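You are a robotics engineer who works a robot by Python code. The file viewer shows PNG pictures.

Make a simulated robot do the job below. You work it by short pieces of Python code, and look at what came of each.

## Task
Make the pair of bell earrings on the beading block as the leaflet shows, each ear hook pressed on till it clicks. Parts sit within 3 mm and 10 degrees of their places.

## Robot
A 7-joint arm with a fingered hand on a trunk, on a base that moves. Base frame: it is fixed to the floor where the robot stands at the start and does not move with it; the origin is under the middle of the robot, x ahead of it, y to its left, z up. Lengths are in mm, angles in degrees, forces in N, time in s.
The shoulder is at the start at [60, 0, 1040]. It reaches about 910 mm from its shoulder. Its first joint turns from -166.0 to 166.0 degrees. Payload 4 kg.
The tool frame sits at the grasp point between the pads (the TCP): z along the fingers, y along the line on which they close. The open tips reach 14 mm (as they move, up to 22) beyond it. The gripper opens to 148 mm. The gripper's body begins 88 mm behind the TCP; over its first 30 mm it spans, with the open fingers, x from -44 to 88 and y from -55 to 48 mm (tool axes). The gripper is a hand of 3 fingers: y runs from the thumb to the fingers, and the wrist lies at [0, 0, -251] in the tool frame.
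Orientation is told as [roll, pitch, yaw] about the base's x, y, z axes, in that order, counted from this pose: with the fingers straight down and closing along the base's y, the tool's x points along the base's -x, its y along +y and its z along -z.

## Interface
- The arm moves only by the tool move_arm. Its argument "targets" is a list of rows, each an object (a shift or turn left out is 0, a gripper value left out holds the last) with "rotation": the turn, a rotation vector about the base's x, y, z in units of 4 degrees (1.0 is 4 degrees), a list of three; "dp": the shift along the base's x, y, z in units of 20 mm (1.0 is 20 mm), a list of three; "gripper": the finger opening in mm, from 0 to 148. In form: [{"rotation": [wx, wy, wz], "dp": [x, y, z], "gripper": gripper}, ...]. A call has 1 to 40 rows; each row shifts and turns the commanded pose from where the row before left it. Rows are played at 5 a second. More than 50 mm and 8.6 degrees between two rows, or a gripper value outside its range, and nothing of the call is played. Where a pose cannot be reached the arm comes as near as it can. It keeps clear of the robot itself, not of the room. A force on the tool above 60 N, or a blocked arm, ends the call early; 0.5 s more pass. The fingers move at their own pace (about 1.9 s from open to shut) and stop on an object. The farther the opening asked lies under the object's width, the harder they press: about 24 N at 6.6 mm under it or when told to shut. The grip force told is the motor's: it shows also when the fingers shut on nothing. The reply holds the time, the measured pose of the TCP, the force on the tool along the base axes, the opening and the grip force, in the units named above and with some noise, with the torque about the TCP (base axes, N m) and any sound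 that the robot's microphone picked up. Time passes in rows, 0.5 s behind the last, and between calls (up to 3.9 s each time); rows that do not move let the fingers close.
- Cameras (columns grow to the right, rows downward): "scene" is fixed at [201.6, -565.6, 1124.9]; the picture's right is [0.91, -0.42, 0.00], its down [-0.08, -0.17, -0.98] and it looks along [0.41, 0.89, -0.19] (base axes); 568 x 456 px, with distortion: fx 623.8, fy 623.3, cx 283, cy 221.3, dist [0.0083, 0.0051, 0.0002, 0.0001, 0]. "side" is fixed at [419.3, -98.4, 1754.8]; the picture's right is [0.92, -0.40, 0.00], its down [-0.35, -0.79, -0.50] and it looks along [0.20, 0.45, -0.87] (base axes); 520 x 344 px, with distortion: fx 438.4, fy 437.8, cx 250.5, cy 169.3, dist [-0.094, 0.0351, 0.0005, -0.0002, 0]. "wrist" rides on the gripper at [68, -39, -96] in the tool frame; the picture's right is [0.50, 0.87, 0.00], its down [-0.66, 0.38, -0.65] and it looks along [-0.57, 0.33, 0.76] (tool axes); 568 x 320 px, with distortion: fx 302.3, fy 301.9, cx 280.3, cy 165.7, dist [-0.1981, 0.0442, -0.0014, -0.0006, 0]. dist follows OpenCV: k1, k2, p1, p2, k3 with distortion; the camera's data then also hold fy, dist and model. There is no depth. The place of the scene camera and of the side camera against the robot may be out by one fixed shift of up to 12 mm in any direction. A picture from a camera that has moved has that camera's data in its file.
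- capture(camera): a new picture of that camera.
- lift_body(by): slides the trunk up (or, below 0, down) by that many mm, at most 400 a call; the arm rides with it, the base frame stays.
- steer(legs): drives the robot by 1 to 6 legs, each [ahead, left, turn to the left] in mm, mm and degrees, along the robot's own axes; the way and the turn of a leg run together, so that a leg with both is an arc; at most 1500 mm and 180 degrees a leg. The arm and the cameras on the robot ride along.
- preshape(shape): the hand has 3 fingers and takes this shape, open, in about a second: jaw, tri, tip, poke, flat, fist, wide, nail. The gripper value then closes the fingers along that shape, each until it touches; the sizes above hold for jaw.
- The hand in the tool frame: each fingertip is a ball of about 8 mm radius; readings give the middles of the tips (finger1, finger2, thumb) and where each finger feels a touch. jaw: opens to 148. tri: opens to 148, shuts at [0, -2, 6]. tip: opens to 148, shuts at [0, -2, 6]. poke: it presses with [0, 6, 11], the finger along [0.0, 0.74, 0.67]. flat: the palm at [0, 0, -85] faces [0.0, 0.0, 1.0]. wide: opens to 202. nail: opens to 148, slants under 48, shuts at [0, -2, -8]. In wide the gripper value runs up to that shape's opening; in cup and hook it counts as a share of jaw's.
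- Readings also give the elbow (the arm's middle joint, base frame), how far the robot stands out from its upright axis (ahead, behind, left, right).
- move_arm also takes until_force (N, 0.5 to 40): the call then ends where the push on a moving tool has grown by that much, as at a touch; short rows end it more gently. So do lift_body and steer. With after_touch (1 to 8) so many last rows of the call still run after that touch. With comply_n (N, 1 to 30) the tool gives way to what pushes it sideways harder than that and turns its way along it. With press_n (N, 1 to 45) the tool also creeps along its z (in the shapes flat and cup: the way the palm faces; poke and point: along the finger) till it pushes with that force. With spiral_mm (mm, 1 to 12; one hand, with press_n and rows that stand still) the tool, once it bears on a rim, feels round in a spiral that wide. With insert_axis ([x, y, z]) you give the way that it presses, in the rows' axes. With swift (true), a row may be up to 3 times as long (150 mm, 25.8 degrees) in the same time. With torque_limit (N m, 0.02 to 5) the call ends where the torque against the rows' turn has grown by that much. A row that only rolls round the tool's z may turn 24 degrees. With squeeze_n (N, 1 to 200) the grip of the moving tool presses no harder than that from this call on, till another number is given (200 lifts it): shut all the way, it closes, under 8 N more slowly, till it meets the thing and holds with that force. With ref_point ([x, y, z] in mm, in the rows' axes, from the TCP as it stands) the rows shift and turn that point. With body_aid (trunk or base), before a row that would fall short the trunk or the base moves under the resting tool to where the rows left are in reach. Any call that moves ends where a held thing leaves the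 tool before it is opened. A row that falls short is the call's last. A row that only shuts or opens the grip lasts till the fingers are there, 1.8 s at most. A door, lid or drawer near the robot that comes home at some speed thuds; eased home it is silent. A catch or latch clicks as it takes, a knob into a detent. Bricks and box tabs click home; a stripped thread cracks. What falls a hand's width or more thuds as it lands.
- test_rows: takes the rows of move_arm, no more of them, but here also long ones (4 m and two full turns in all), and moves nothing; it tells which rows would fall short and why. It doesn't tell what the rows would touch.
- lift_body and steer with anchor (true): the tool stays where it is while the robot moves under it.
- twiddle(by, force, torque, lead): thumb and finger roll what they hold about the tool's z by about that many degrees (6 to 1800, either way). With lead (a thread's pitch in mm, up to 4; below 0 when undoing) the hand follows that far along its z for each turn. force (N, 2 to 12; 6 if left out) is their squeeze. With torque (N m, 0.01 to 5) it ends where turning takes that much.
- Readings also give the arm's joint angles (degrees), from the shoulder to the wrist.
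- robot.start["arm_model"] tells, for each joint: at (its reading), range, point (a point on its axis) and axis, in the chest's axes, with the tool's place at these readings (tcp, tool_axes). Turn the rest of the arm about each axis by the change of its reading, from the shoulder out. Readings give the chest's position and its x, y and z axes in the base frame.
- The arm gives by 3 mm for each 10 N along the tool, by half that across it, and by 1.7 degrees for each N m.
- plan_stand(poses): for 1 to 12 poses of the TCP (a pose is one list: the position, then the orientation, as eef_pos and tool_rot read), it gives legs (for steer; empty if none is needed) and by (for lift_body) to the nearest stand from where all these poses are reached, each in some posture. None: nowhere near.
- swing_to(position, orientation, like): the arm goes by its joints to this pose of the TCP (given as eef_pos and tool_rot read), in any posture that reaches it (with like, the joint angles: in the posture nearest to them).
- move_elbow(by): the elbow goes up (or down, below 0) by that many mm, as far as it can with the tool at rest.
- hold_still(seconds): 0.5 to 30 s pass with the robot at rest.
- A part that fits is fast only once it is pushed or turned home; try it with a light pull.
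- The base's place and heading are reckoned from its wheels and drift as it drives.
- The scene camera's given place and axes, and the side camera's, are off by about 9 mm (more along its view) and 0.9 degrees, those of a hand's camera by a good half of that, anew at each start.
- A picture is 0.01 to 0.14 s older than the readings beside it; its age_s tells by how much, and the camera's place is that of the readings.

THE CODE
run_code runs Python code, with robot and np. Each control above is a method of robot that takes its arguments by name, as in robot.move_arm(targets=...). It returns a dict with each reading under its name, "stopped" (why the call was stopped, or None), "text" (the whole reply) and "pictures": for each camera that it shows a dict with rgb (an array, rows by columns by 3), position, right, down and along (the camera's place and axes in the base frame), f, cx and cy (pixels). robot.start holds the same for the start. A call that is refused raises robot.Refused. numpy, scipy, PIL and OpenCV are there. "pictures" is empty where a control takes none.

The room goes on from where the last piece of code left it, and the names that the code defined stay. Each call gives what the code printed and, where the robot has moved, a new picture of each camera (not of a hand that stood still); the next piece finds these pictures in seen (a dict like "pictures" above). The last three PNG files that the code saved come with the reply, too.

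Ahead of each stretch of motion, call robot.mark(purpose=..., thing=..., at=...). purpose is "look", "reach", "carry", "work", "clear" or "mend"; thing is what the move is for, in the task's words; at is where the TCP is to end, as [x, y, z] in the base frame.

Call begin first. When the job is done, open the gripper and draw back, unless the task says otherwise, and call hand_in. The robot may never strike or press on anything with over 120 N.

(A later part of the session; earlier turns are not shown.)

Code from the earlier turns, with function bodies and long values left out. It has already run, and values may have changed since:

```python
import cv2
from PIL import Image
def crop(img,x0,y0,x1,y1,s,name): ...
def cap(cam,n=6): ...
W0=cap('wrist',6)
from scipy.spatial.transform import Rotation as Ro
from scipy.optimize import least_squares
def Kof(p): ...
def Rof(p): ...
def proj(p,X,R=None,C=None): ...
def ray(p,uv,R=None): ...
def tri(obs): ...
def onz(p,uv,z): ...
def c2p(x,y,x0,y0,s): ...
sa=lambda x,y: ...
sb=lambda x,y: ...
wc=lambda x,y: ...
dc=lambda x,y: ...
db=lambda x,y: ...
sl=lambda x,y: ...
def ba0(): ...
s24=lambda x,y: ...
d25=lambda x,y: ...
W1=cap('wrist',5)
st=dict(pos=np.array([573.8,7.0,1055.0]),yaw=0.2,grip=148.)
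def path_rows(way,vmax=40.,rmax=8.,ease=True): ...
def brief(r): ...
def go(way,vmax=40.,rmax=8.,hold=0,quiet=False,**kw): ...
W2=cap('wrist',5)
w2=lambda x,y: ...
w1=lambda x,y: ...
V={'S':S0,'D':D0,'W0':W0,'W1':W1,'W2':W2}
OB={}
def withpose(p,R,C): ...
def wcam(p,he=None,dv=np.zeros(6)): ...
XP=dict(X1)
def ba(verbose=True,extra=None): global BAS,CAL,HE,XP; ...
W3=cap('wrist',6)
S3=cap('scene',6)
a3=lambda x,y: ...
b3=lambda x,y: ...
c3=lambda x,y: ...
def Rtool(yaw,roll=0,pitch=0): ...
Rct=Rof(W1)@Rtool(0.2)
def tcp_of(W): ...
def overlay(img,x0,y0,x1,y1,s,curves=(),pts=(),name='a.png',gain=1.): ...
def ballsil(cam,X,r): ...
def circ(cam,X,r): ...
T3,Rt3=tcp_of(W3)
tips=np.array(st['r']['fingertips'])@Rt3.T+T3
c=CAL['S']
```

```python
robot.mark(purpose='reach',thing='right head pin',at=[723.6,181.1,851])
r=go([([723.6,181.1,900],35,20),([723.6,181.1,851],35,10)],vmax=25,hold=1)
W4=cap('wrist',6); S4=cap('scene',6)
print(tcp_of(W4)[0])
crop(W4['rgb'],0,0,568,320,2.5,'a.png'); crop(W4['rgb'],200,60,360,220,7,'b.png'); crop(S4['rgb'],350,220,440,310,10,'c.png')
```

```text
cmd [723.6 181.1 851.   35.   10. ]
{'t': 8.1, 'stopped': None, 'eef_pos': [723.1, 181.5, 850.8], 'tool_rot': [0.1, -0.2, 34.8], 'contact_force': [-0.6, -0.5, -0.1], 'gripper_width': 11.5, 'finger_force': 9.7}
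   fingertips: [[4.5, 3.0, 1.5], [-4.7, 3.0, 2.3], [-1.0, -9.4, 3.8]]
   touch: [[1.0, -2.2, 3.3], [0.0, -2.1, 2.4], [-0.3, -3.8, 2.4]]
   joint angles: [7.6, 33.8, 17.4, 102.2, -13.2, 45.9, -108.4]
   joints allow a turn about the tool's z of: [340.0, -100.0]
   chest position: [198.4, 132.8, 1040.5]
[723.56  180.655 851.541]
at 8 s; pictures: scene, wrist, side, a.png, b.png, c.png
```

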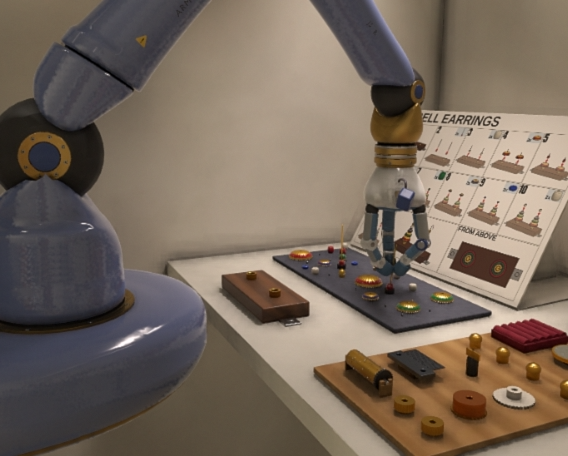

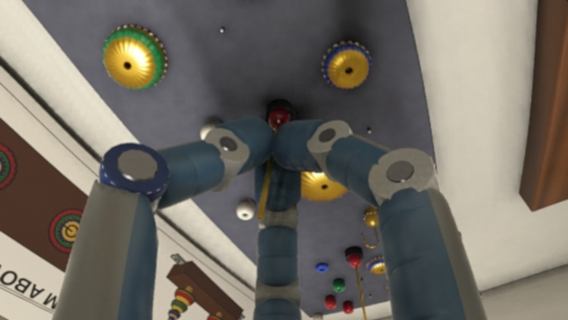

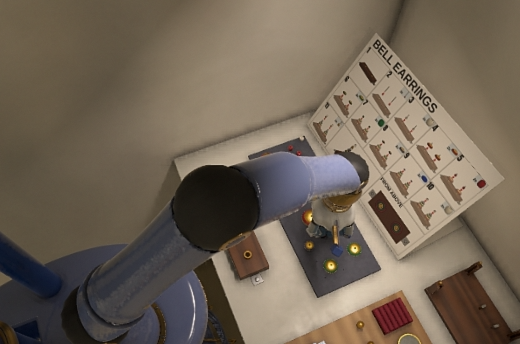

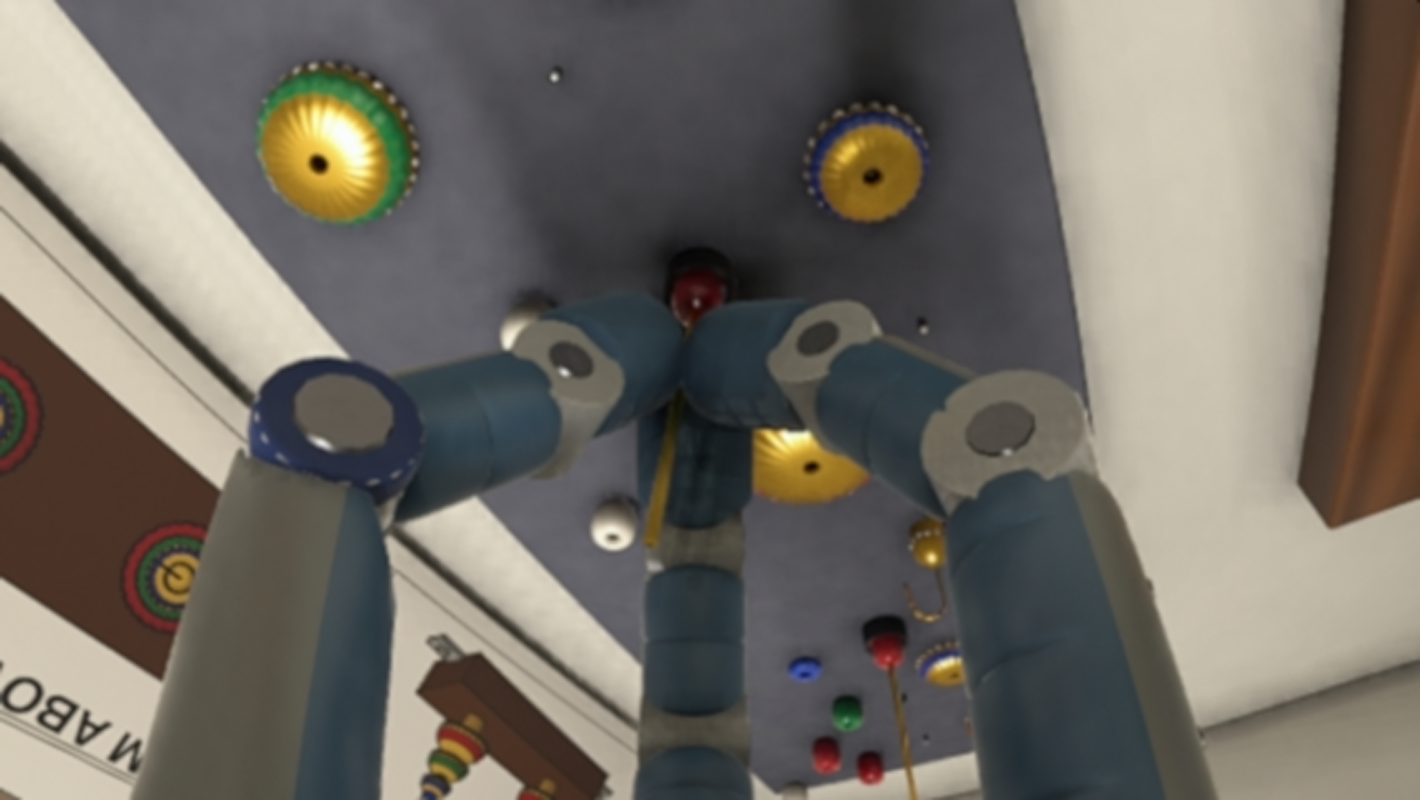

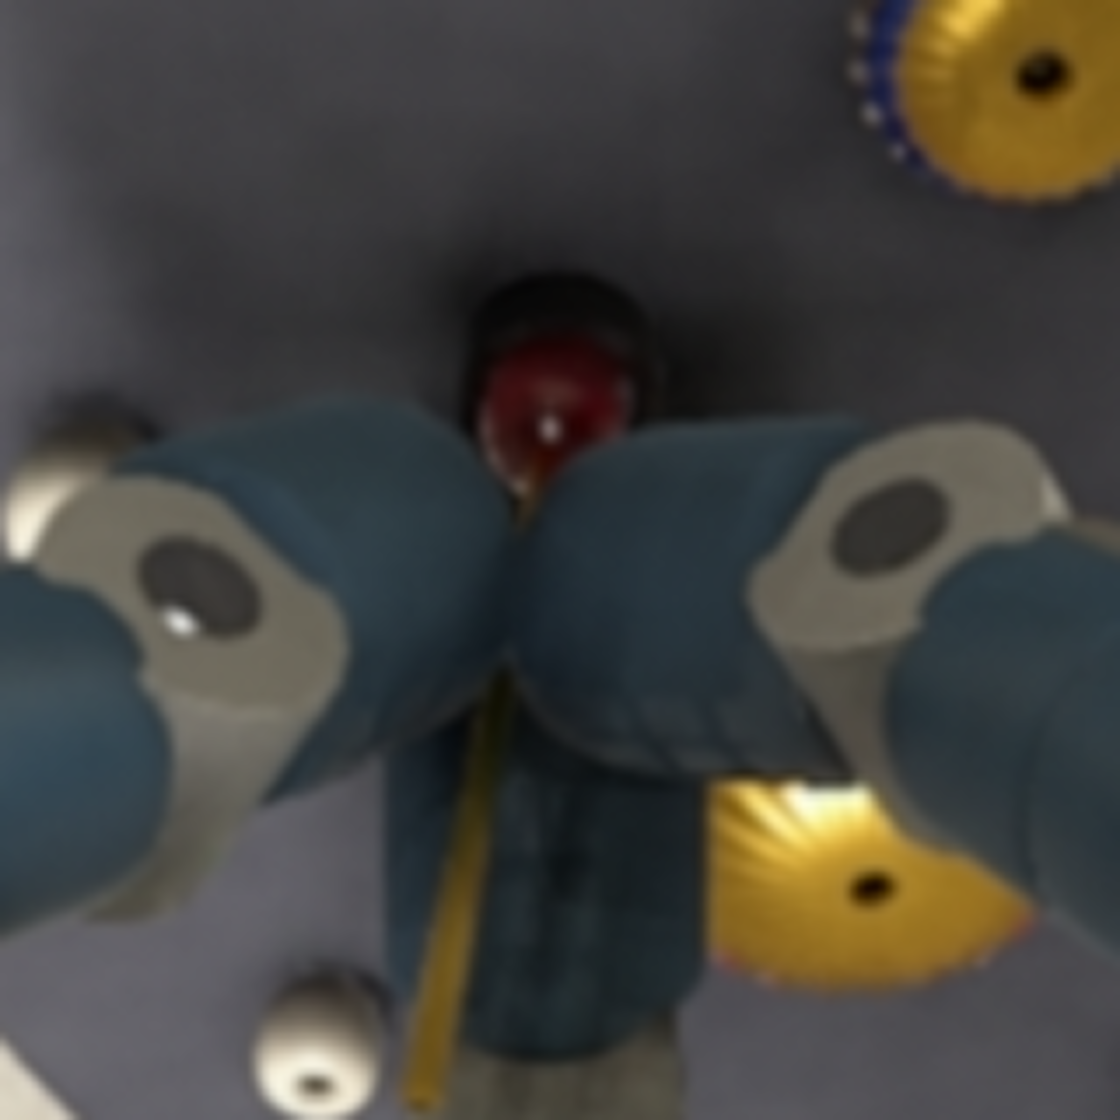

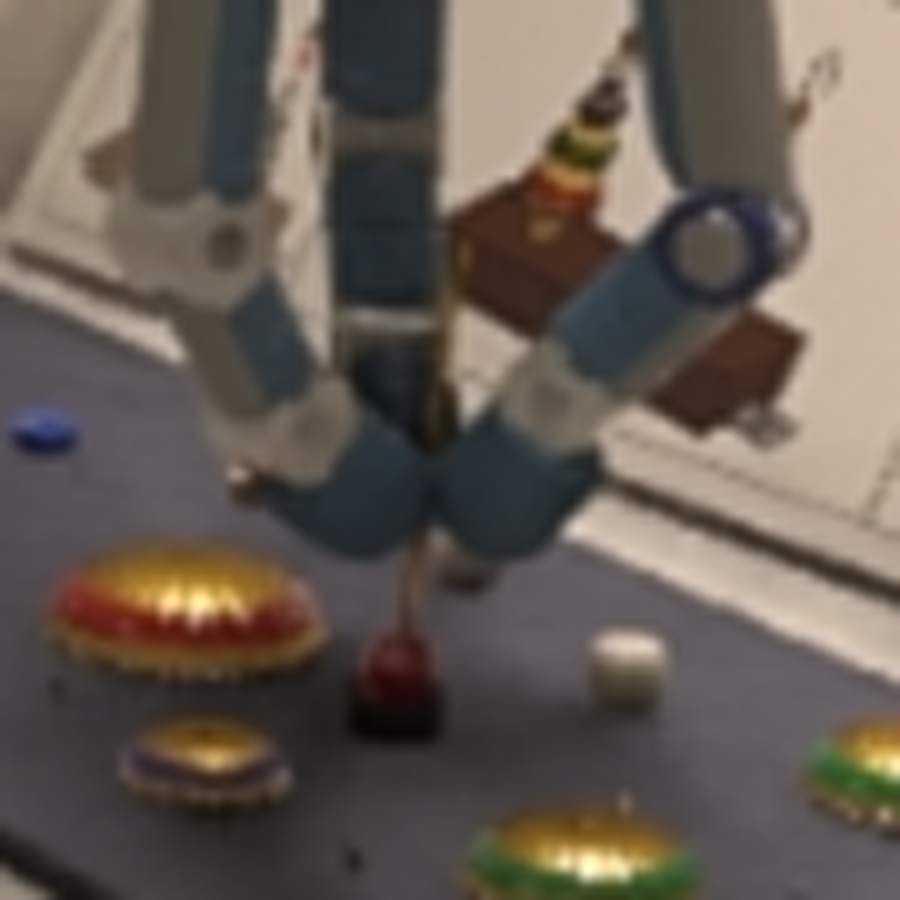

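```python
def dark(img,uv,rad=3.5,it=4):
    g=img.astype(np.float32).mean(2); uv=np.array(uv,float)
    for _ in range(it):
        x0,y0=int(round(uv[0])),int(round(uv[1])); n=int(rad+2)
        ys,xs=np.mgrid[max(y0-n,0):min(y0+n+1,g.shape[0]),max(x0-n,0):min(x0+n+1,g.shape[1])]; p=g[ys,xs]; d=np.hypot(xs-uv[0],ys-uv[1])
        ring=(d>rad-1)&(d<=rad+1)
        A=np.c_[np.ones(ring.sum()),xs[ring]-uv[0],ys[ring]-uv[1]]; co=np.linalg.lstsq(A,p[ring],rcond=None)[0]
        bg=np.maximum(co[0]+co[1]*(xs-uv[0])+co[2]*(ys-uv[1]),5)
        w=np.clip(1-p/bg,0,1); w=np.clip(w-0.35*w[d<=rad].max(),0,None)*(d<=rad)
        if w.sum()<=0: break
        uv=np.array([(w*xs).sum(),(w*ys).sum()])/w.sum()
    return uv
V['W4']=W4
for k,uv,rad in [('mid2',d25(319,163),5),('small2',d25(872,176),5),('bigR',d25(811,467),4.5),('pearl3_h',d25(612,537),3.5)]:
    q=dark(W4['f32'],uv,rad); print(k,uv,q); OB[(k,'W4')]=(q,0.25)
for k,uv in dict(blue2=d25(805,669),green1=d25(847,713),red2=d25(826,755),red1=d25(870,768),pinL=d25(886,651),blkBL=d25(1334,528),hook1=d25(928,543)).items(): OB[(k,'W4')]=(uv,0.6)
for (k,v),(uv,sg) in list(OB.items()):
    if v in('W2','W3') and k in('mid1','mid2','small1','small2','bigL','bigR','pearl2_h','pearl3_h'):
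        OB[(k,v)]=(dark(V[v]['f32'],uv,3.5 if k[0] in 'ms' and v=='W3' else 2.8),0.25); print(k,v,(OB[(k,v)][0]-uv).round(2))
# what the fingers showed in view 3: the pin's tip against the hand
T3=tcp_of(W3)[0]
def extra(G,C,x):
    return np.r_[(x[3:6]-np.array([-0.248,-1.313,-2.318])-Rof(W3)@np.array([-1.42,1.21,2.5]))/1.0]
ba(extra=extra)
c=CAL['W4']; head=XP['pinR']; L=np.linalg.norm(XP['pinRtop']-head)
d=ray(c,c2p(419,1100,200,60,7))[0]; ts=np.linspace(50,200,3001); Pp=c['position']+ts[:,None]*d; e=np.abs(np.linalg.norm(Pp-head,axis=1)-L)
for i in np.where((e[1:-1]<e[:-2])&(e[1:-1]<e[2:]))[0]: print('tip',Pp[i+1],Pp[i+1]-head,proj(CAL['S'],Pp[i+1]))
print('head',onz(c,c2p(556,415,200,60,7),head[2]), head)
T4,Rt4=tcp_of(W4); print('touch',T4+Rt4@np.array([0.2,-2.6,2.7]))
```

```text
mid2 [127.3  64.9] [127.045  65.098]
small2 [348.5  70.1] [348.53   70.434]
bigR [324.1 186.5] [324.081 186.412]
pearl3_h [244.5 214.5] [244.649 214.644]
mid1 W2 [-0.19  0.23]
mid2 W2 [-0.  -0.1]
small2 W2 [-0.01  0.12]
pearl2_h W2 [-0.07  0.1 ]
pearl3_h W2 [ 0.15 -0.03]
mid2 W3 [-0.03  0.03]
small2 W3 [0.08 0.17]
pearl2_h W3 [-0.08  0.02]
pearl3_h W3 [-0.19  0.06]
small1 W3 [ 0.05 -0.04]
bigL W3 [-0.07  0.17]
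rms 0.507378857555775 HE [-0.139  0.176  0.134] [ 0.847  0.482 -3.907] sd [0.117 0.138 0.207] [0.877 0.894 0.914]
S [-0.897  0.382 -0.026] [  7.303   3.061 -16.848]
D [ 0.337 -0.074  0.52 ] [6.889 1.626 4.546]
W0 [0.081 0.032 0.205] [4.64  2.554 2.085]
W1 [-0.023  0.036 -0.015] [-0.092  0.096 -0.038]
W2 [-0.021 -0.019 -0.007] [-0.108 -0.222 -0.134]
W3 [0.047 0.017 0.064] [-0.241 -0.154  0.737]
W4 [-0.007 -0.012 -0.053] [ 0.468  0.255 -0.358]
bigL [691.8 416.3 824.3] [1.2 1.5 1.4]
bigR [719.  231.6 824.3] [1.  1.1 1.4]
blkBL [580.4 329.2 824.8] [0.9 1.1 1.4]
blkBR [578.7 160.2 824.8] [0.9 1.  1.4]
blkFL [511.9 330.2 824.7] [1.  1.2 1.4]
blkFR [511.4 160.1 824.7] [0.9 1.1 1.4]
blue1 [667.6 348.6 814.1] [1.2 1.6 1.5]
blue2 [756.5 335.5 814.1] [1.2 1.4 1.5]
green1 [751.6 368.9 817.5] [1.3 1.5 1.5]
green2 [770.3 266.4 817.5] [1.3 1.2 1.5]
green2_h [770.2 266.4 820.1] [1.3 1.2 1.7]
hook1 [700.8 282.  817.3] [1.  1.3 1.5]
hook2 [772.8 292.4 817.4] [1.3 1.3 1.5]
matBR [808.2  58.4 809.1] [1.6 1.3 1.5]
matFL [651.  449.3 809.2] [1.6 2.1 1.5]
matFR [648.9  59.4 809.1] [1.1 1.  1.5]
mid1 [706.4 109.4 821.5] [1.  0.9 1.4]
mid2 [774.8 122.4 821.4] [1.1 1.  1.4]
pearl1 [668.1 313.3 817.8] [1.1 1.2 1.4]
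pearl1_h [668.1 313.2 821.6] [1.1 1.2 1.4]
pearl2 [761.6 174.4 817.8] [1.  1.  1.4]
pearl2_h [761.6 174.5 821.6] [1.  1.  1.4]
pearl3 [776.1 237.1 817.8] [1.1 1.1 1.4]
pearl3_h [776.1 237.1 821.6] [1.1 1.1 1.4]
pearl4 [797.9 439.5 817.8] [1.6 1.8 1.4]
pinL [725.3 325.7 821.2] [1.1 1.3 1.4]
pinLtop [724.9 326.3 887.4] [1.1 1.2 1.3]
pinR [724.  180.9 821.2] [1.  1.  1.4]
pinRtop [724.2 181.7 887.5] [0.9 0.9 1.3]
red1 [757.6 422.8 818.3] [1.4 1.7 1.5]
red2 [770.  399.7 818.4] [1.4 1.6 1.5]
small1 [709.  356.6 819.4] [1.1 1.2 1.3]
small2 [684.3 171.  819.4] [0.9 0.9 1.3]
sockL [545.9 290.4 834.5] [0.9 1.  1.4]
sockR [545.1 200.4 834.5] [0.9 1.  1.4]
  res blkFR S [ 1.  -0.1]
  res blkBL W4 [-1.1  0.1]
tip [727.681 174.302 887.057] [ 3.699 -6.571 65.835] [[395.45  244.042]]
tip [762.733 233.85  830.41 ] [38.75  52.977  9.188] [[390.918 268.159]]
head [[724.059 180.402 821.222]] [723.982 180.873 821.222]
touch [724.888 178.418 848.835]
at 8 s; pictures: none, as the robot has not moved
```

```python
robot.mark(purpose='carry',thing='right head pin',at=[543.2,203.3,880])
rows=[dict(dp=[-1.8/20,3.3/20,0]),dict(dp=[0,0,1.5/20]),dict(dp=[0,0,6/20]),dict(dp=[0,0,10/20])]
st['pos']=st['pos']+np.array([-1.8,3.3,17.5])
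rw,q=path_rows([([715,185,892],None,None),([560,201,895],None,None),([543.2,203.3,880],None,None)],vmax=35)
for x in rw: x.pop('gripper')
r=robot.move_arm(targets=rows+rw+[dict(dp=[0,0,0])]); st['pos']=q[:3]; st['r']=r; brief(r)
W5=cap('wrist',6); S5=cap('scene',8)
print(tcp_of(W5)[0])
crop(W5['rgb'],0,0,568,320,2.5,'a.png'); crop(W5['rgb'],200,60,360,240,6,'b.png'); crop(S5['rgb'],235,215,315,310,11,'c.png')
```

```text
{'t': 9.9, 'stopped': 'stopped in row 7: the held thing left the tool; the commanded pose is now the measured one', 'eef_pos': [702.2, 186.1, 887.8], 'tool_rot': [0.1, -0.3, 34.8], 'contact_force': [-0.9, -0.1, -0.2], 'gripper_width': 9.8, 'finger_force': 0.0}
   fingertips: [[10.9, 5.9, 5.8], [-11.5, 7.2, 6.7], [0.4, -12.9, 5.6]]
   joint angles: [8.8, 27.0, 19.4, 105.9, -11.4, 48.7, -108.6]
   joints allow a turn about the tool's z of: [340.0, -100.0]
   chest position: [198.5, 132.8, 1040.5]
   stopped in row 7: the held thing left the tool; the commanded pose is now the measured one
[702.048 187.083 888.728]
at 10 s; pictures: scene, wrist, side, a.png, b.png, c.png
```

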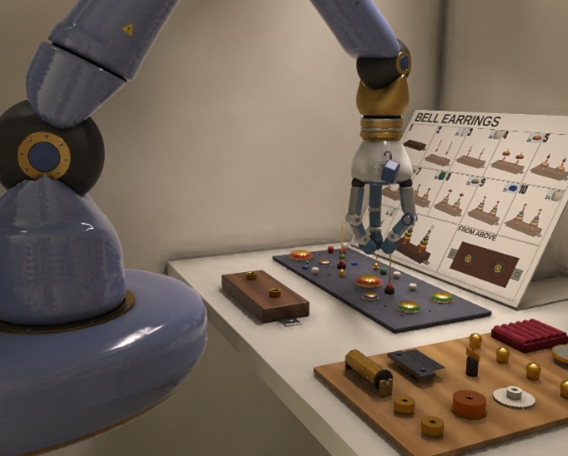

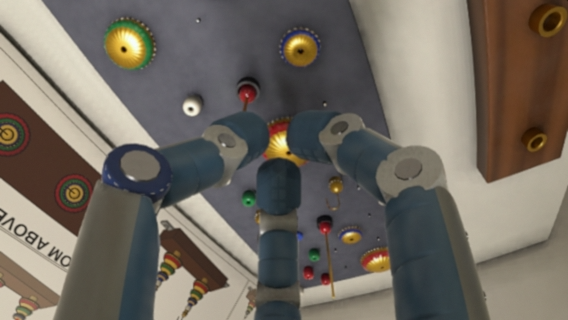

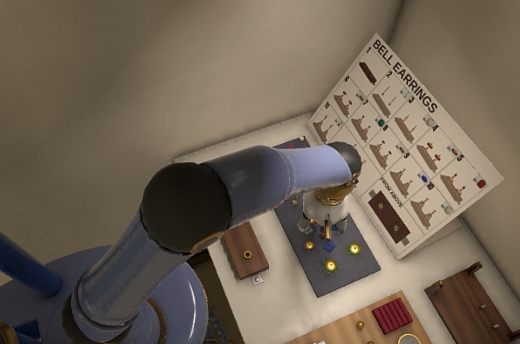

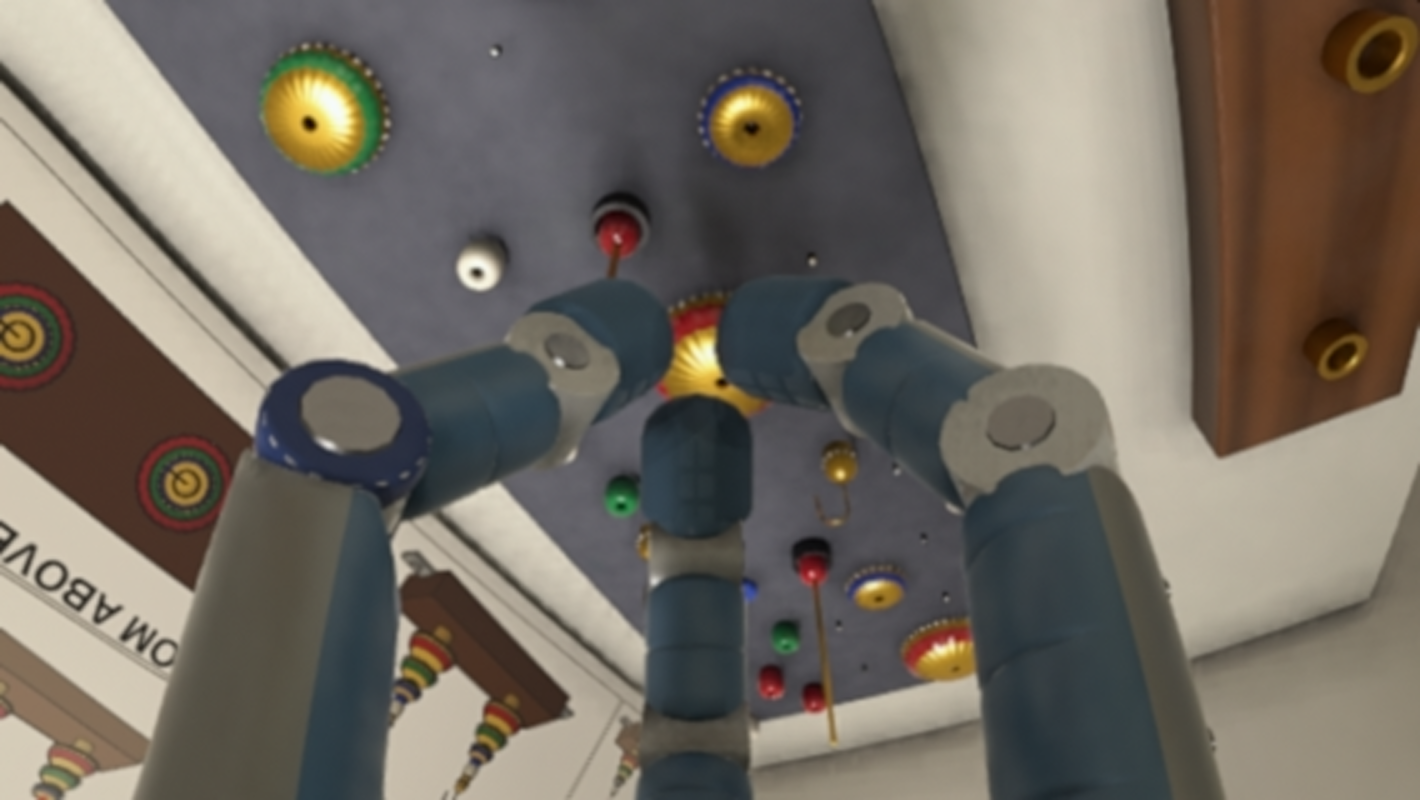

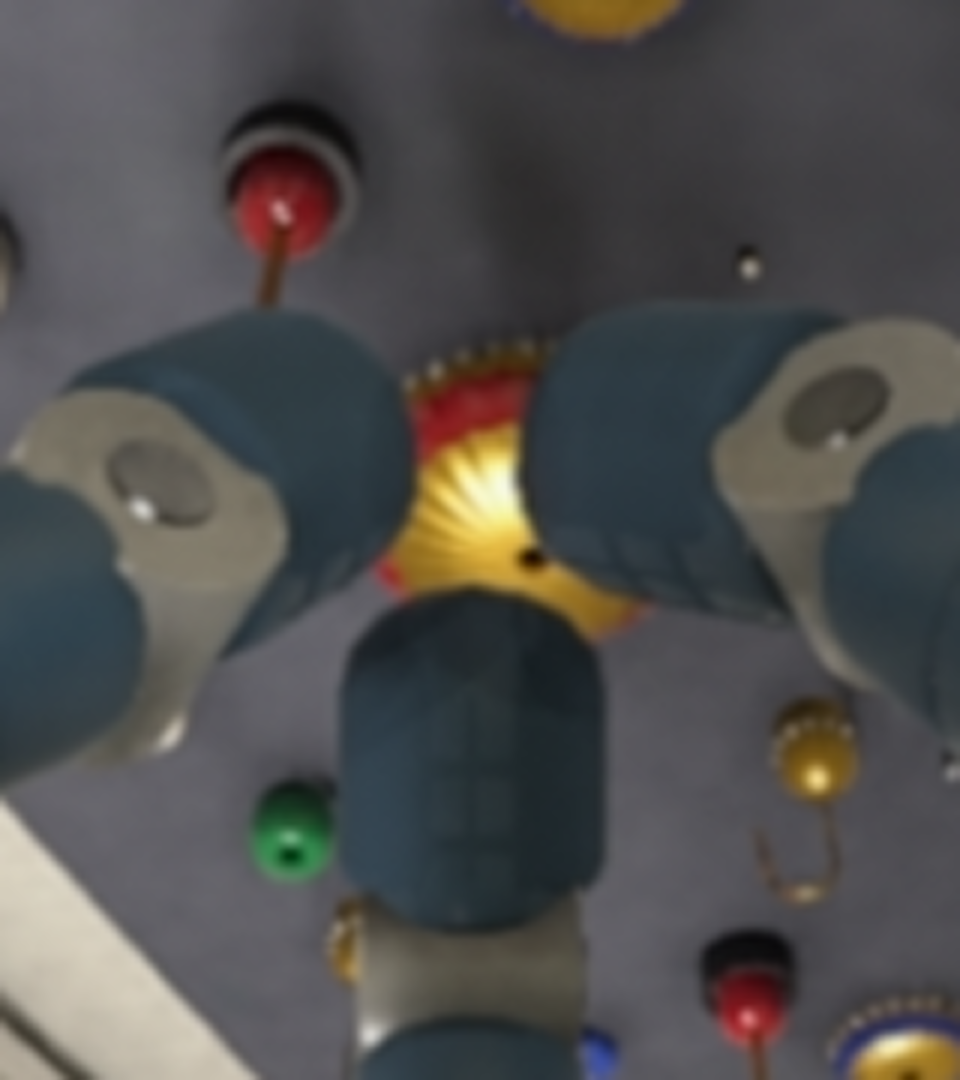

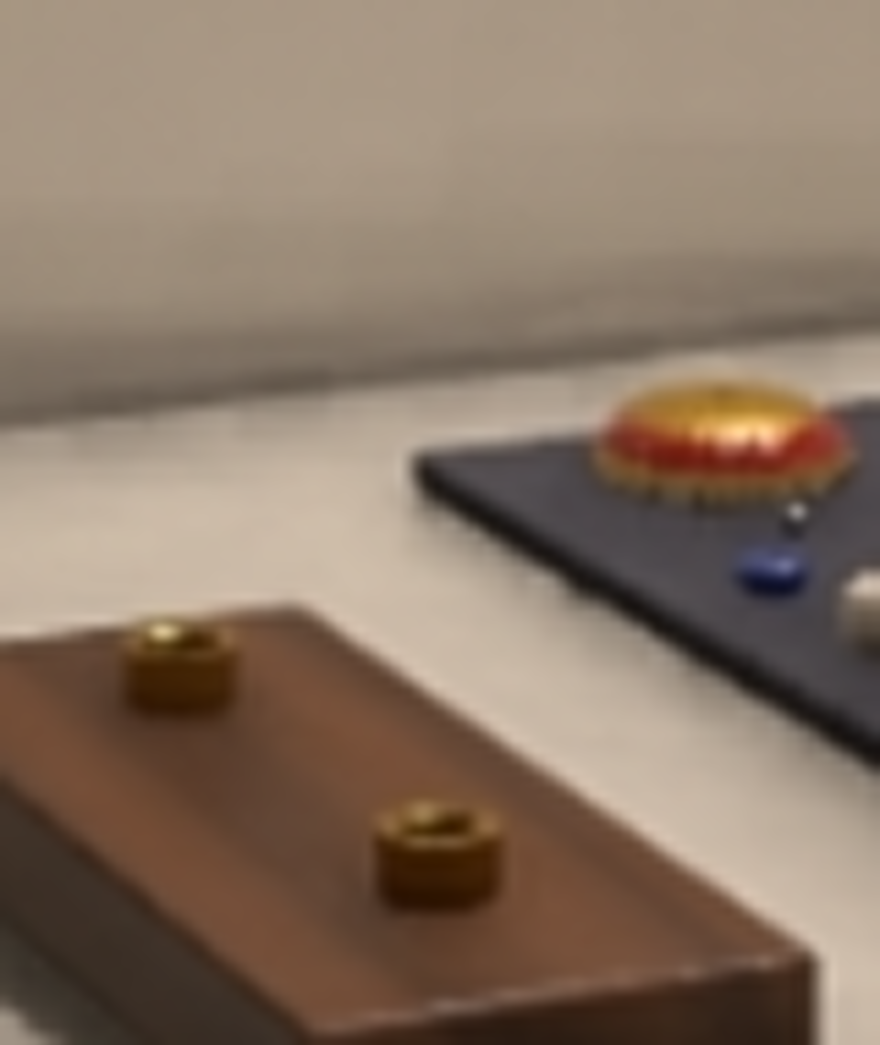

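```python
st['pos']=np.array([702.2,186.5,888.0]); st['yaw']=34.8; st['grip']=10
V['W5']=W5
for k,uv,rad in [('mid2',d25(310,123),4.5),('small2',d25(752,128),4.5),('bigR',d25(722,382),3.5),('pearl2_h',d25(477,273),3.5),('small1',d25(879,598),2.8),('green2_h',d25(621,506),2.8)]:
    q=dark(W5['f32'],uv,rad); OB[(k,'W5')]=(q,0.25)
for k,uv in dict(green1=d25(786,637),red2=d25(771,682),pinL=d25(814,569),blkBL=d25(1223,457),hook1=d25(840,461),pinLtop=d25(834,742),sockL=d25(1343,354),sockR=d25(1381,52),green2=d25(622,495),pearl2=d25(480,263)).items(): OB[(k,'W5')]=(uv,0.5)
ba(extra=extra)
c=CAL['W5']; ln=np.array([XP['pinR'],XP['pinRtop']])
overlay(W5['rgb'],200,60,360,240,6,[(proj(c,ln),(0,255,0))],name='a.png',gain=1.3)
overlay(S5['rgb'],350,210,440,310,10,[(proj(CAL['S'],ln),(0,255,0))],name='b.png',gain=1.3)
```

```text
rms 0.5708908566973915 HE [-0.163  0.134  0.106] [ 0.746  0.192 -4.148] sd [0.109 0.138 0.202] [0.882 0.938 0.933]
S [-0.883  0.453 -0.003] [  7.609   3.19  -16.392]
D [ 0.388 -0.043  0.545] [6.989 0.702 4.148]
W0 [0.079 0.044 0.224] [4.994 2.599 2.27 ]
W1 [-0.021  0.028 -0.001] [-0.104  0.112 -0.018]
W2 [-0.011 -0.025  0.009] [-0.195 -0.18  -0.049]
W3 [0.078 0.035 0.088] [-0.519  0.095  0.808]
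W4 [ 0.007  0.005 -0.032] [ 0.101  0.589 -0.205]
W5 [-0.056 -0.032 -0.072] [ 1.108 -0.8   -0.252]
bigL [691.1 416.1 824.6] [1.2 1.5 1.4]
bigR [718.3 231.5 824.6] [0.9 1.  1.4]
blkBL [579.7 328.9 825.3] [0.9 1.1 1.3]
blkBR [578.1 159.9 825.3] [0.9 1.  1.3]
blkFL [511.3 329.9 825.3] [0.9 1.2 1.3]
blkFR [510.8 159.8 825.3] [0.9 1.1 1.3]
blue1 [667.  348.5 814.3] [1.2 1.6 1.5]
blue2 [755.7 335.4 814.3] [1.2 1.4 1.5]
green1 [750.9 368.8 817.7] [1.2 1.5 1.4]
green2 [769.6 266.  817.7] [1.1 1.2 1.4]
green2_h [769.6 266.  822.2] [1.1 1.2 1.5]
hook1 [699.8 281.6 817.6] [1.  1.2 1.4]
hook2 [772.  292.2 817.7] [1.3 1.4 1.4]
matBR [807.4  58.3 809.3] [1.5 1.3 1.4]
matFL [650.4 449.2 809.4] [1.5 2.1 1.4]
matFR [648.3  59.3 809.4] [1.1 1.  1.4]
mid1 [705.8 109.3 821.6] [1.  1.  1.3]
mid2 [774.2 122.4 821.5] [1.1 1.  1.3]
pearl1 [667.4 313.2 817.9] [1.1 1.2 1.4]
pearl1_h [667.4 313.1 821.8] [1.1 1.2 1.4]
pearl2 [760.8 174.3 817.9] [1.  1.  1.4]
pearl2_h [760.9 174.4 821.9] [1.  1.  1.4]
pearl3 [775.4 237.  817.9] [1.1 1.1 1.4]
pearl3_h [775.4 237.  821.8] [1.1 1.1 1.4]
pearl4 [797.1 439.4 817.9] [1.6 1.8 1.4]
pinL [724.5 325.5 821.4] [1.1 1.3 1.4]
pinLtop [724.3 326.2 887.5] [1.1 1.2 1.2]
pinR [723.3 180.8 821.4] [1.  1.  1.4]
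pinRtop [723.6 181.6 887.6] [0.9 0.9 1.2]
red1 [756.9 422.7 818.5] [1.4 1.7 1.5]
red2 [769.3 399.6 818.5] [1.3 1.6 1.5]
small1 [708.4 356.6 819.6] [1.1 1.3 1.3]
small2 [683.6 171.  819.6] [0.9 0.9 1.3]
sockL [545.4 290.1 834.9] [0.9 1.  1.3]
sockR [544.4 199.9 834.9] [0.8 0.9 1.3]
  res blkFR S [ 1.  -0.1]
  res green2_h W2 [-0.1  1.1]
at 10 s; pictures: a.png, b.png
```

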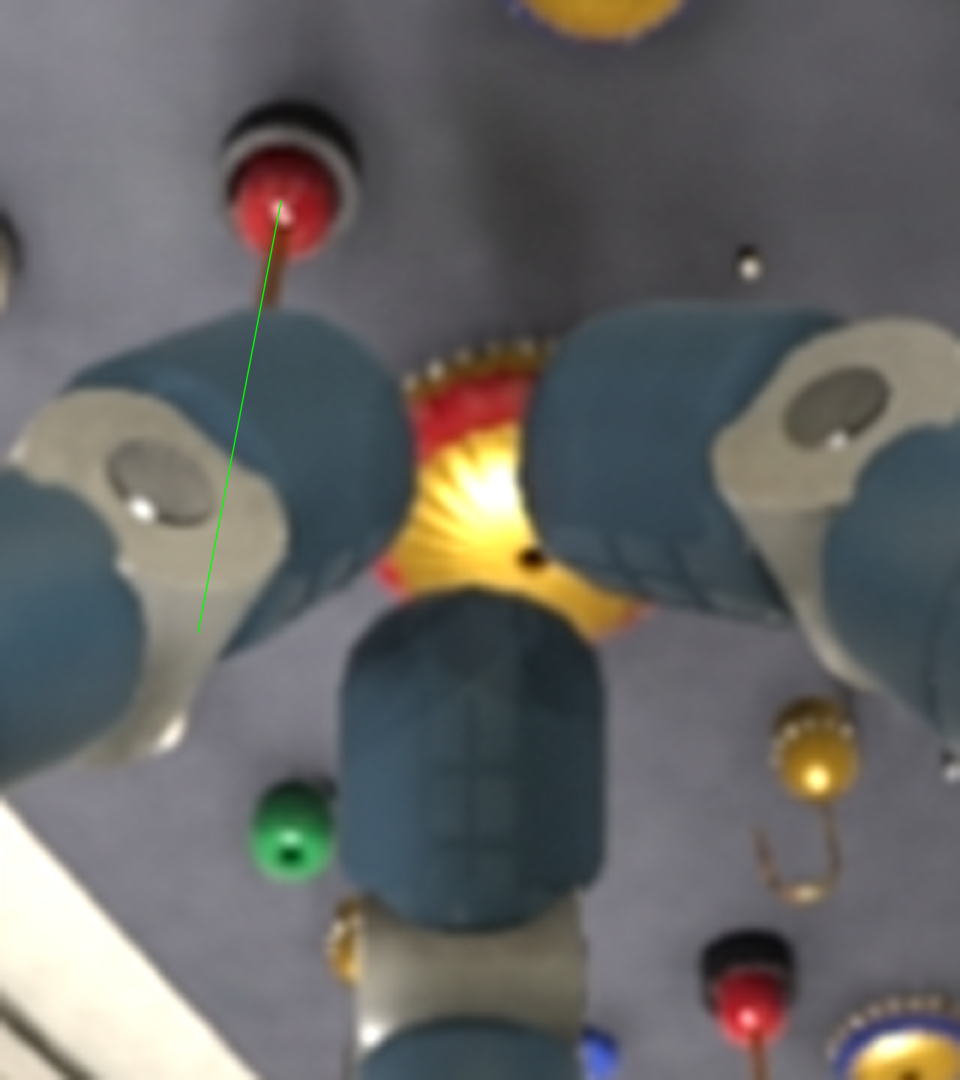

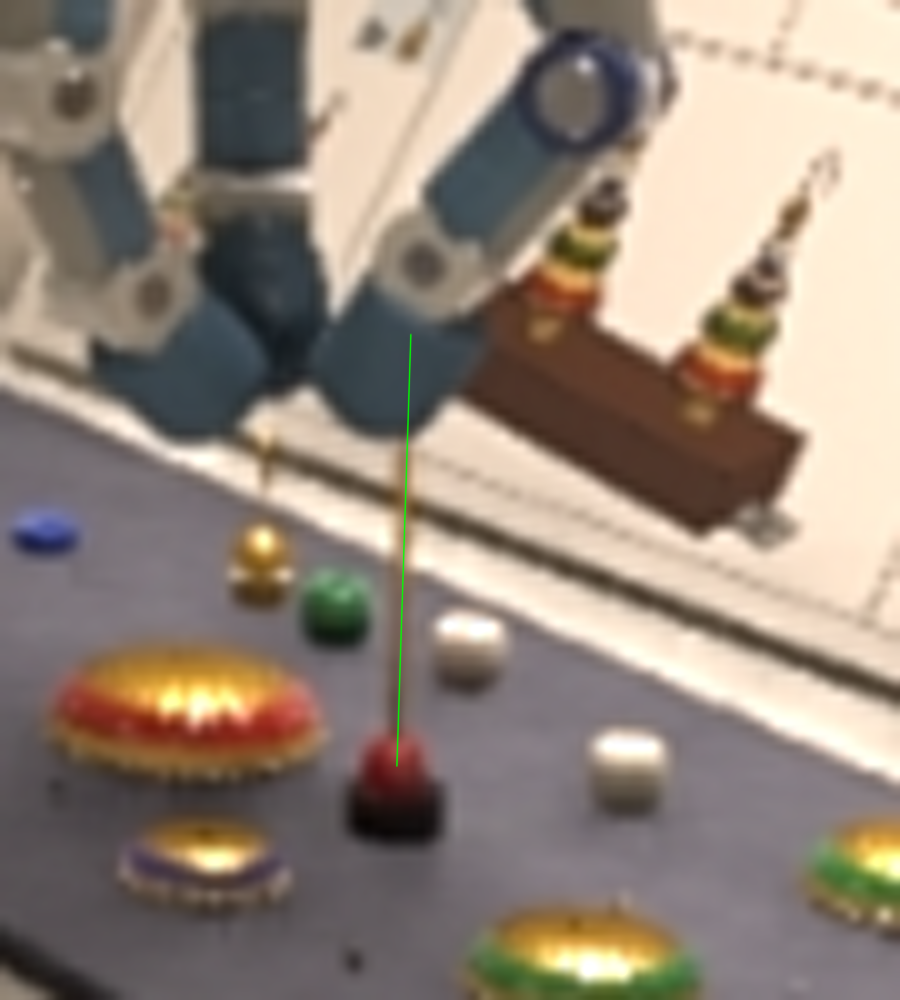

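```python
st['pos']=np.array([702.8,185.9,888.1]); st['yaw']=34.8
robot.mark(purpose='mend',thing='right head pin',at=[722.2,183.5,849])
r=go([([702.8,185.9,908],None,20),([722.2,183.5,908],35,24),([722.2,183.5,849],35,24)],vmax=18,hold=1)
W6=cap('wrist',5); S6=cap('scene',4)
def locate(W,feats,prior=(.15,1.5)):
    """pose of one wrist picture from known features {name:(uv,sigma)}"""
    ks=list(feats); X=np.array([XP[k] for k in ks]); uv=np.array([feats[k][0] for k in ks]); sg=np.array([feats[k][1] for k in ks])
    f=lambda d:np.r_[((proj(wcam(W,None,d),X)-uv)/sg[:,None]).ravel(),d[:3]/np.radians(prior[0]),d[3:]/prior[1]]
    s=least_squares(f,np.zeros(6),loss='soft_l1',x_scale=[.003]*3+[1]*3)
    c=wcam(W,None,s.x); c['d']=s.x; c['res']=dict(zip(ks,(proj(c,X)-uv).round(2))); c['tcp']=tcp_of(W)[0]+s.x[3:]
    return c
c=wcam(W6); F={k:(dark(W6['f32'],proj(c,XP[k])[0],4.5),.25) for k in ('mid2','small2')}
c=locate(W6,F); print(c['tcp'],c['res'])
overlay(W6['rgb'],200,60,360,240,6,[(proj(c,ln),(0,255,0))],name='a.png',gain=1.3)
```

```text
cmd [722.2 183.5 849.   35.   24. ]
{'t': 11.9, 'stopped': None, 'eef_pos': [722.5, 184.6, 850.2], 'tool_rot': [-0.1, -0.4, 34.9], 'contact_force': [0.0, 0.3, -0.2], 'gripper_width': 23.3, 'finger_force': 0.0}
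   fingertips: [[17.2, 10.4, 6.2], [-16.9, 9.8, 5.2], [0.3, -19.6, 5.5]]
   joint angles: [7.8, 33.6, 18.0, 102.8, -13.8, 45.3, -107.6]
   joints allow a turn about the tool's z of: [340.0, -100.0]
   chest position: [198.3, 132.9, 1040.5]
[722.51  183.854 850.649] {'mid2': array([-0.01,  0.  ]), 'small2': array([ 0.02, -0.01])}
at 12 s; pictures: scene, wrist, side, a.png
```

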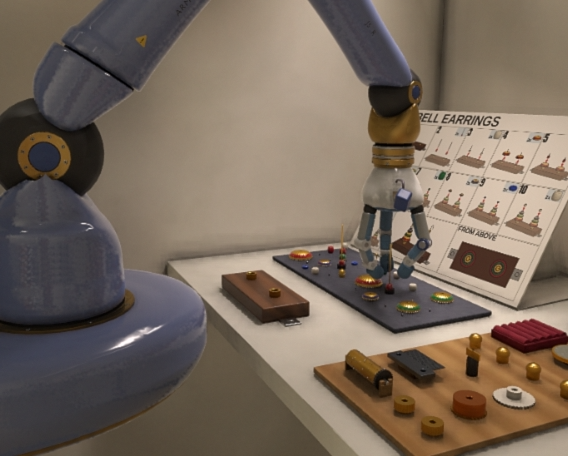

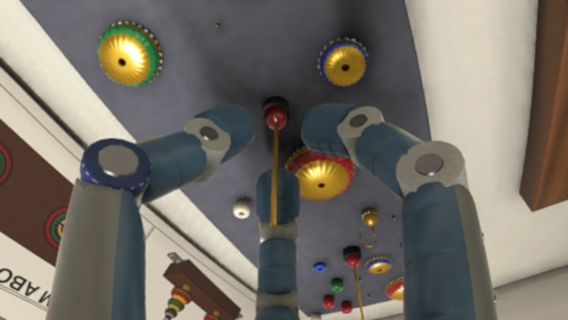

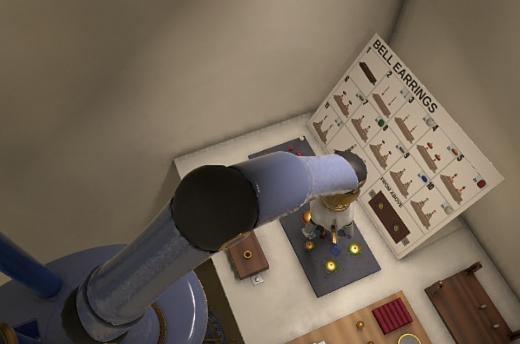

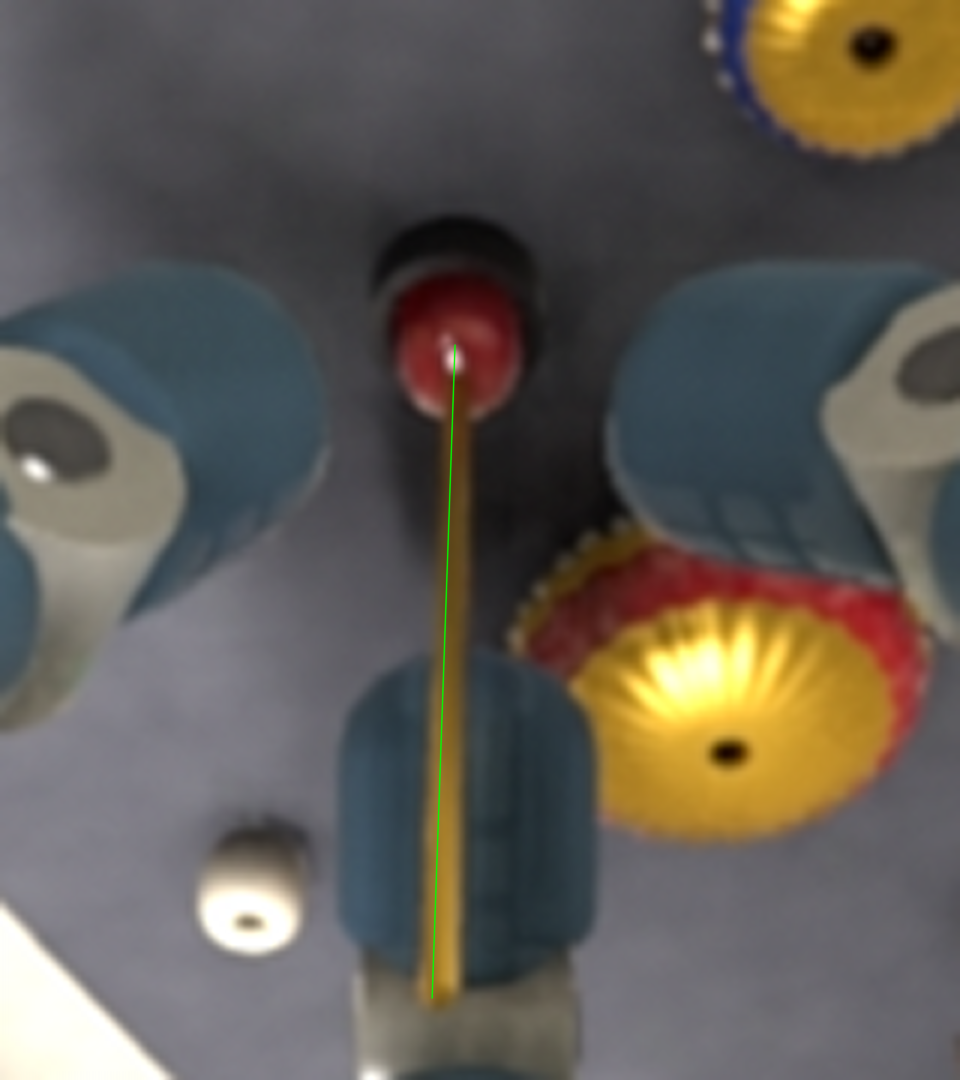

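```python
robot.mark(purpose='reach',thing='right head pin',at=[722.2,183.5,849])
r=robot.move_arm(targets=[dict(gripper=0),dict(gripper=0)],squeeze_n=12); st['grip']=0; st['r']=r; brief(r)
W7=cap('wrist',5); S7=cap('scene',4)
c=wcam(W7); F={k:(dark(W7['f32'],proj(c,XP[k])[0],4.5),.25) for k in ('mid2','small2')}
c=locate(W7,F); print(c['tcp'],c['res'])
overlay(W7['rgb'],200,60,360,240,6,[(proj(c,ln),(0,255,0))],name='a.png',gain=1.3)
overlay(S7['rgb'],350,210,440,310,10,[(proj(CAL['S'],ln),(0,255,0))],name='b.png',gain=1.3)
```

```text
{'t': 13.6, 'stopped': None, 'eef_pos': [722.4, 184.6, 850.2], 'tool_rot': [-0.1, -0.4, 34.9], 'contact_force': [0.3, 0.5, 0.0], 'gripper_width': 0.0, 'finger_force': 11.5}
   mean force: [-0.02, -0.07, 0.38]
   fingertips: [[4.7, 2.1, 5.0], [-5.4, 2.4, 4.1], [0.0, -3.3, 3.8]]
   joint angles: [7.8, 33.6, 18.0, 102.8, -13.8, 45.3, -107.6]
   joints allow a turn about the tool's z of: [340.0, -100.0]
   chest position: [198.3, 132.8, 1040.5]
[722.454 183.897 850.745] {'mid2': array([-0.01,  0.02]), 'small2': array([ 0.02, -0.02])}
at 14 s; pictures: scene, wrist, side, a.png, b.png
```

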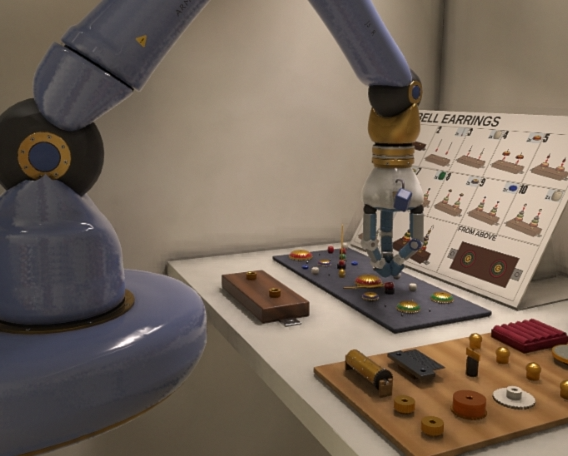

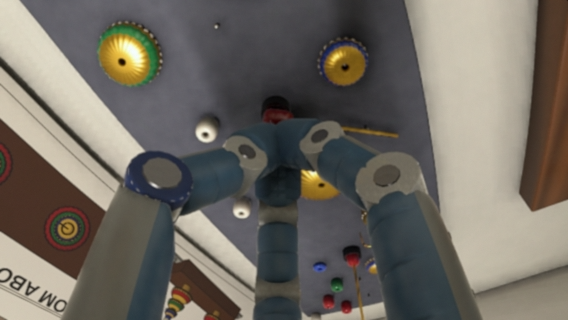

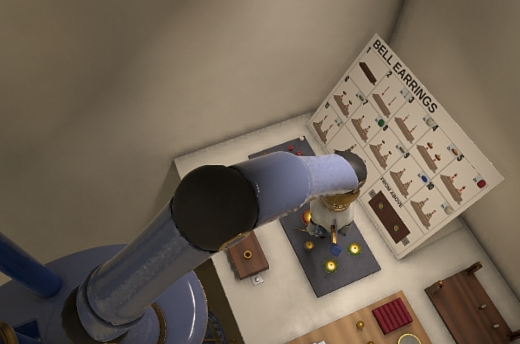

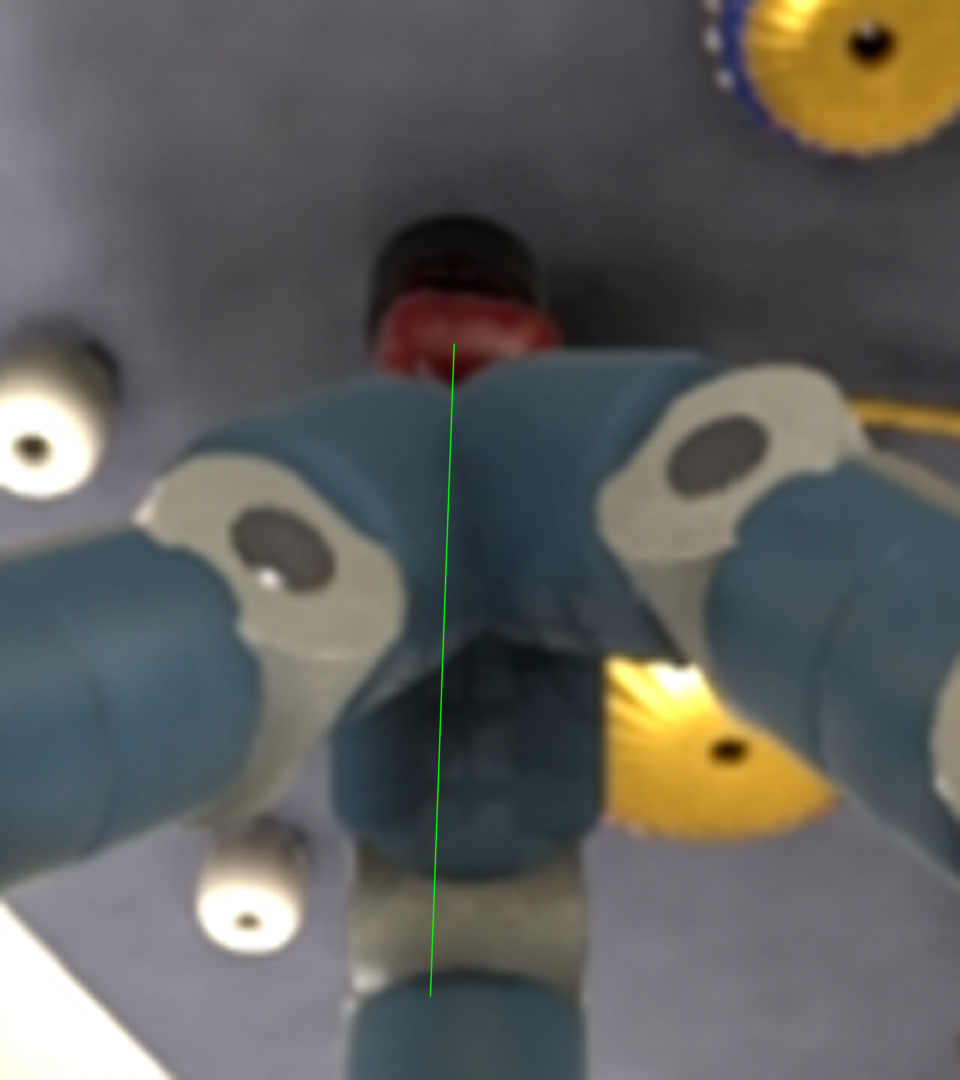

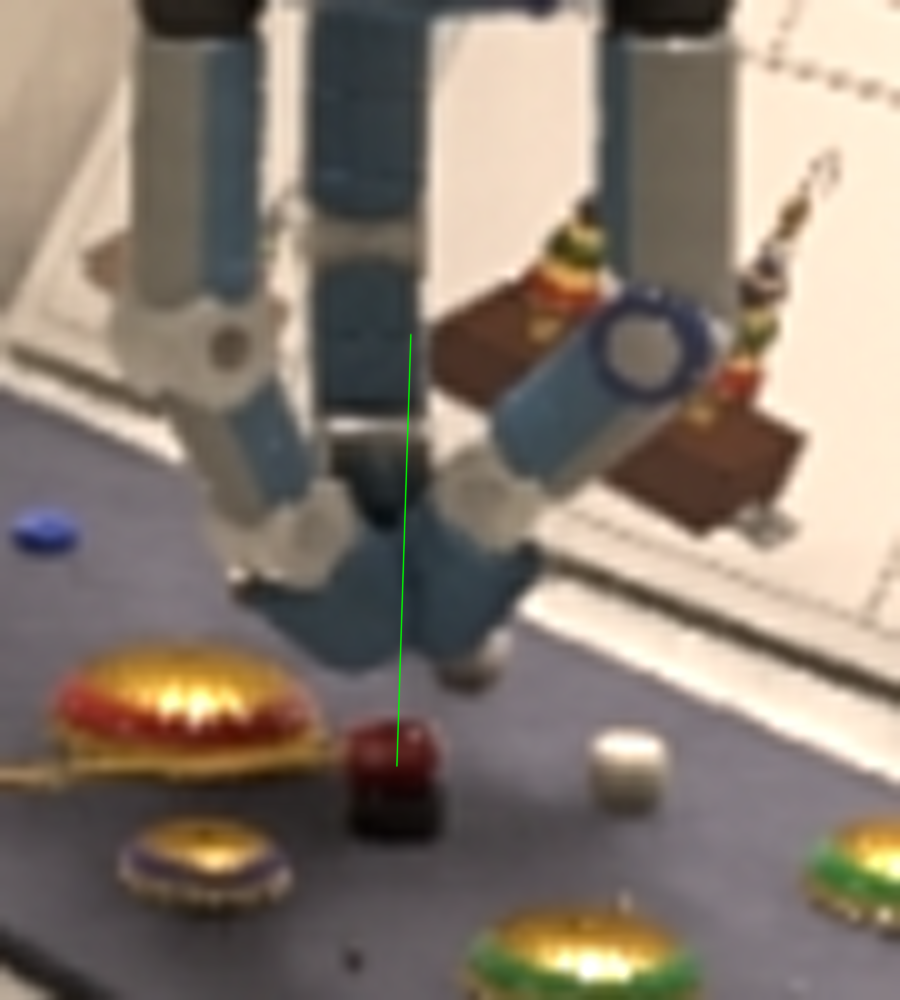

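```python
S7=cap('scene',10); D7=cap('side',6); W7=cap('wrist',6)
crop(W7['rgb'],240,70,420,200,7,'a.png'); overlay(S7['rgb'],325,255,425,315,13,name='b.png',gain=1.3); crop(D7['rgb'],280,190,360,270,12,'c.png')
```

```text
at 14 s; pictures: a.png, b.png, c.png
```

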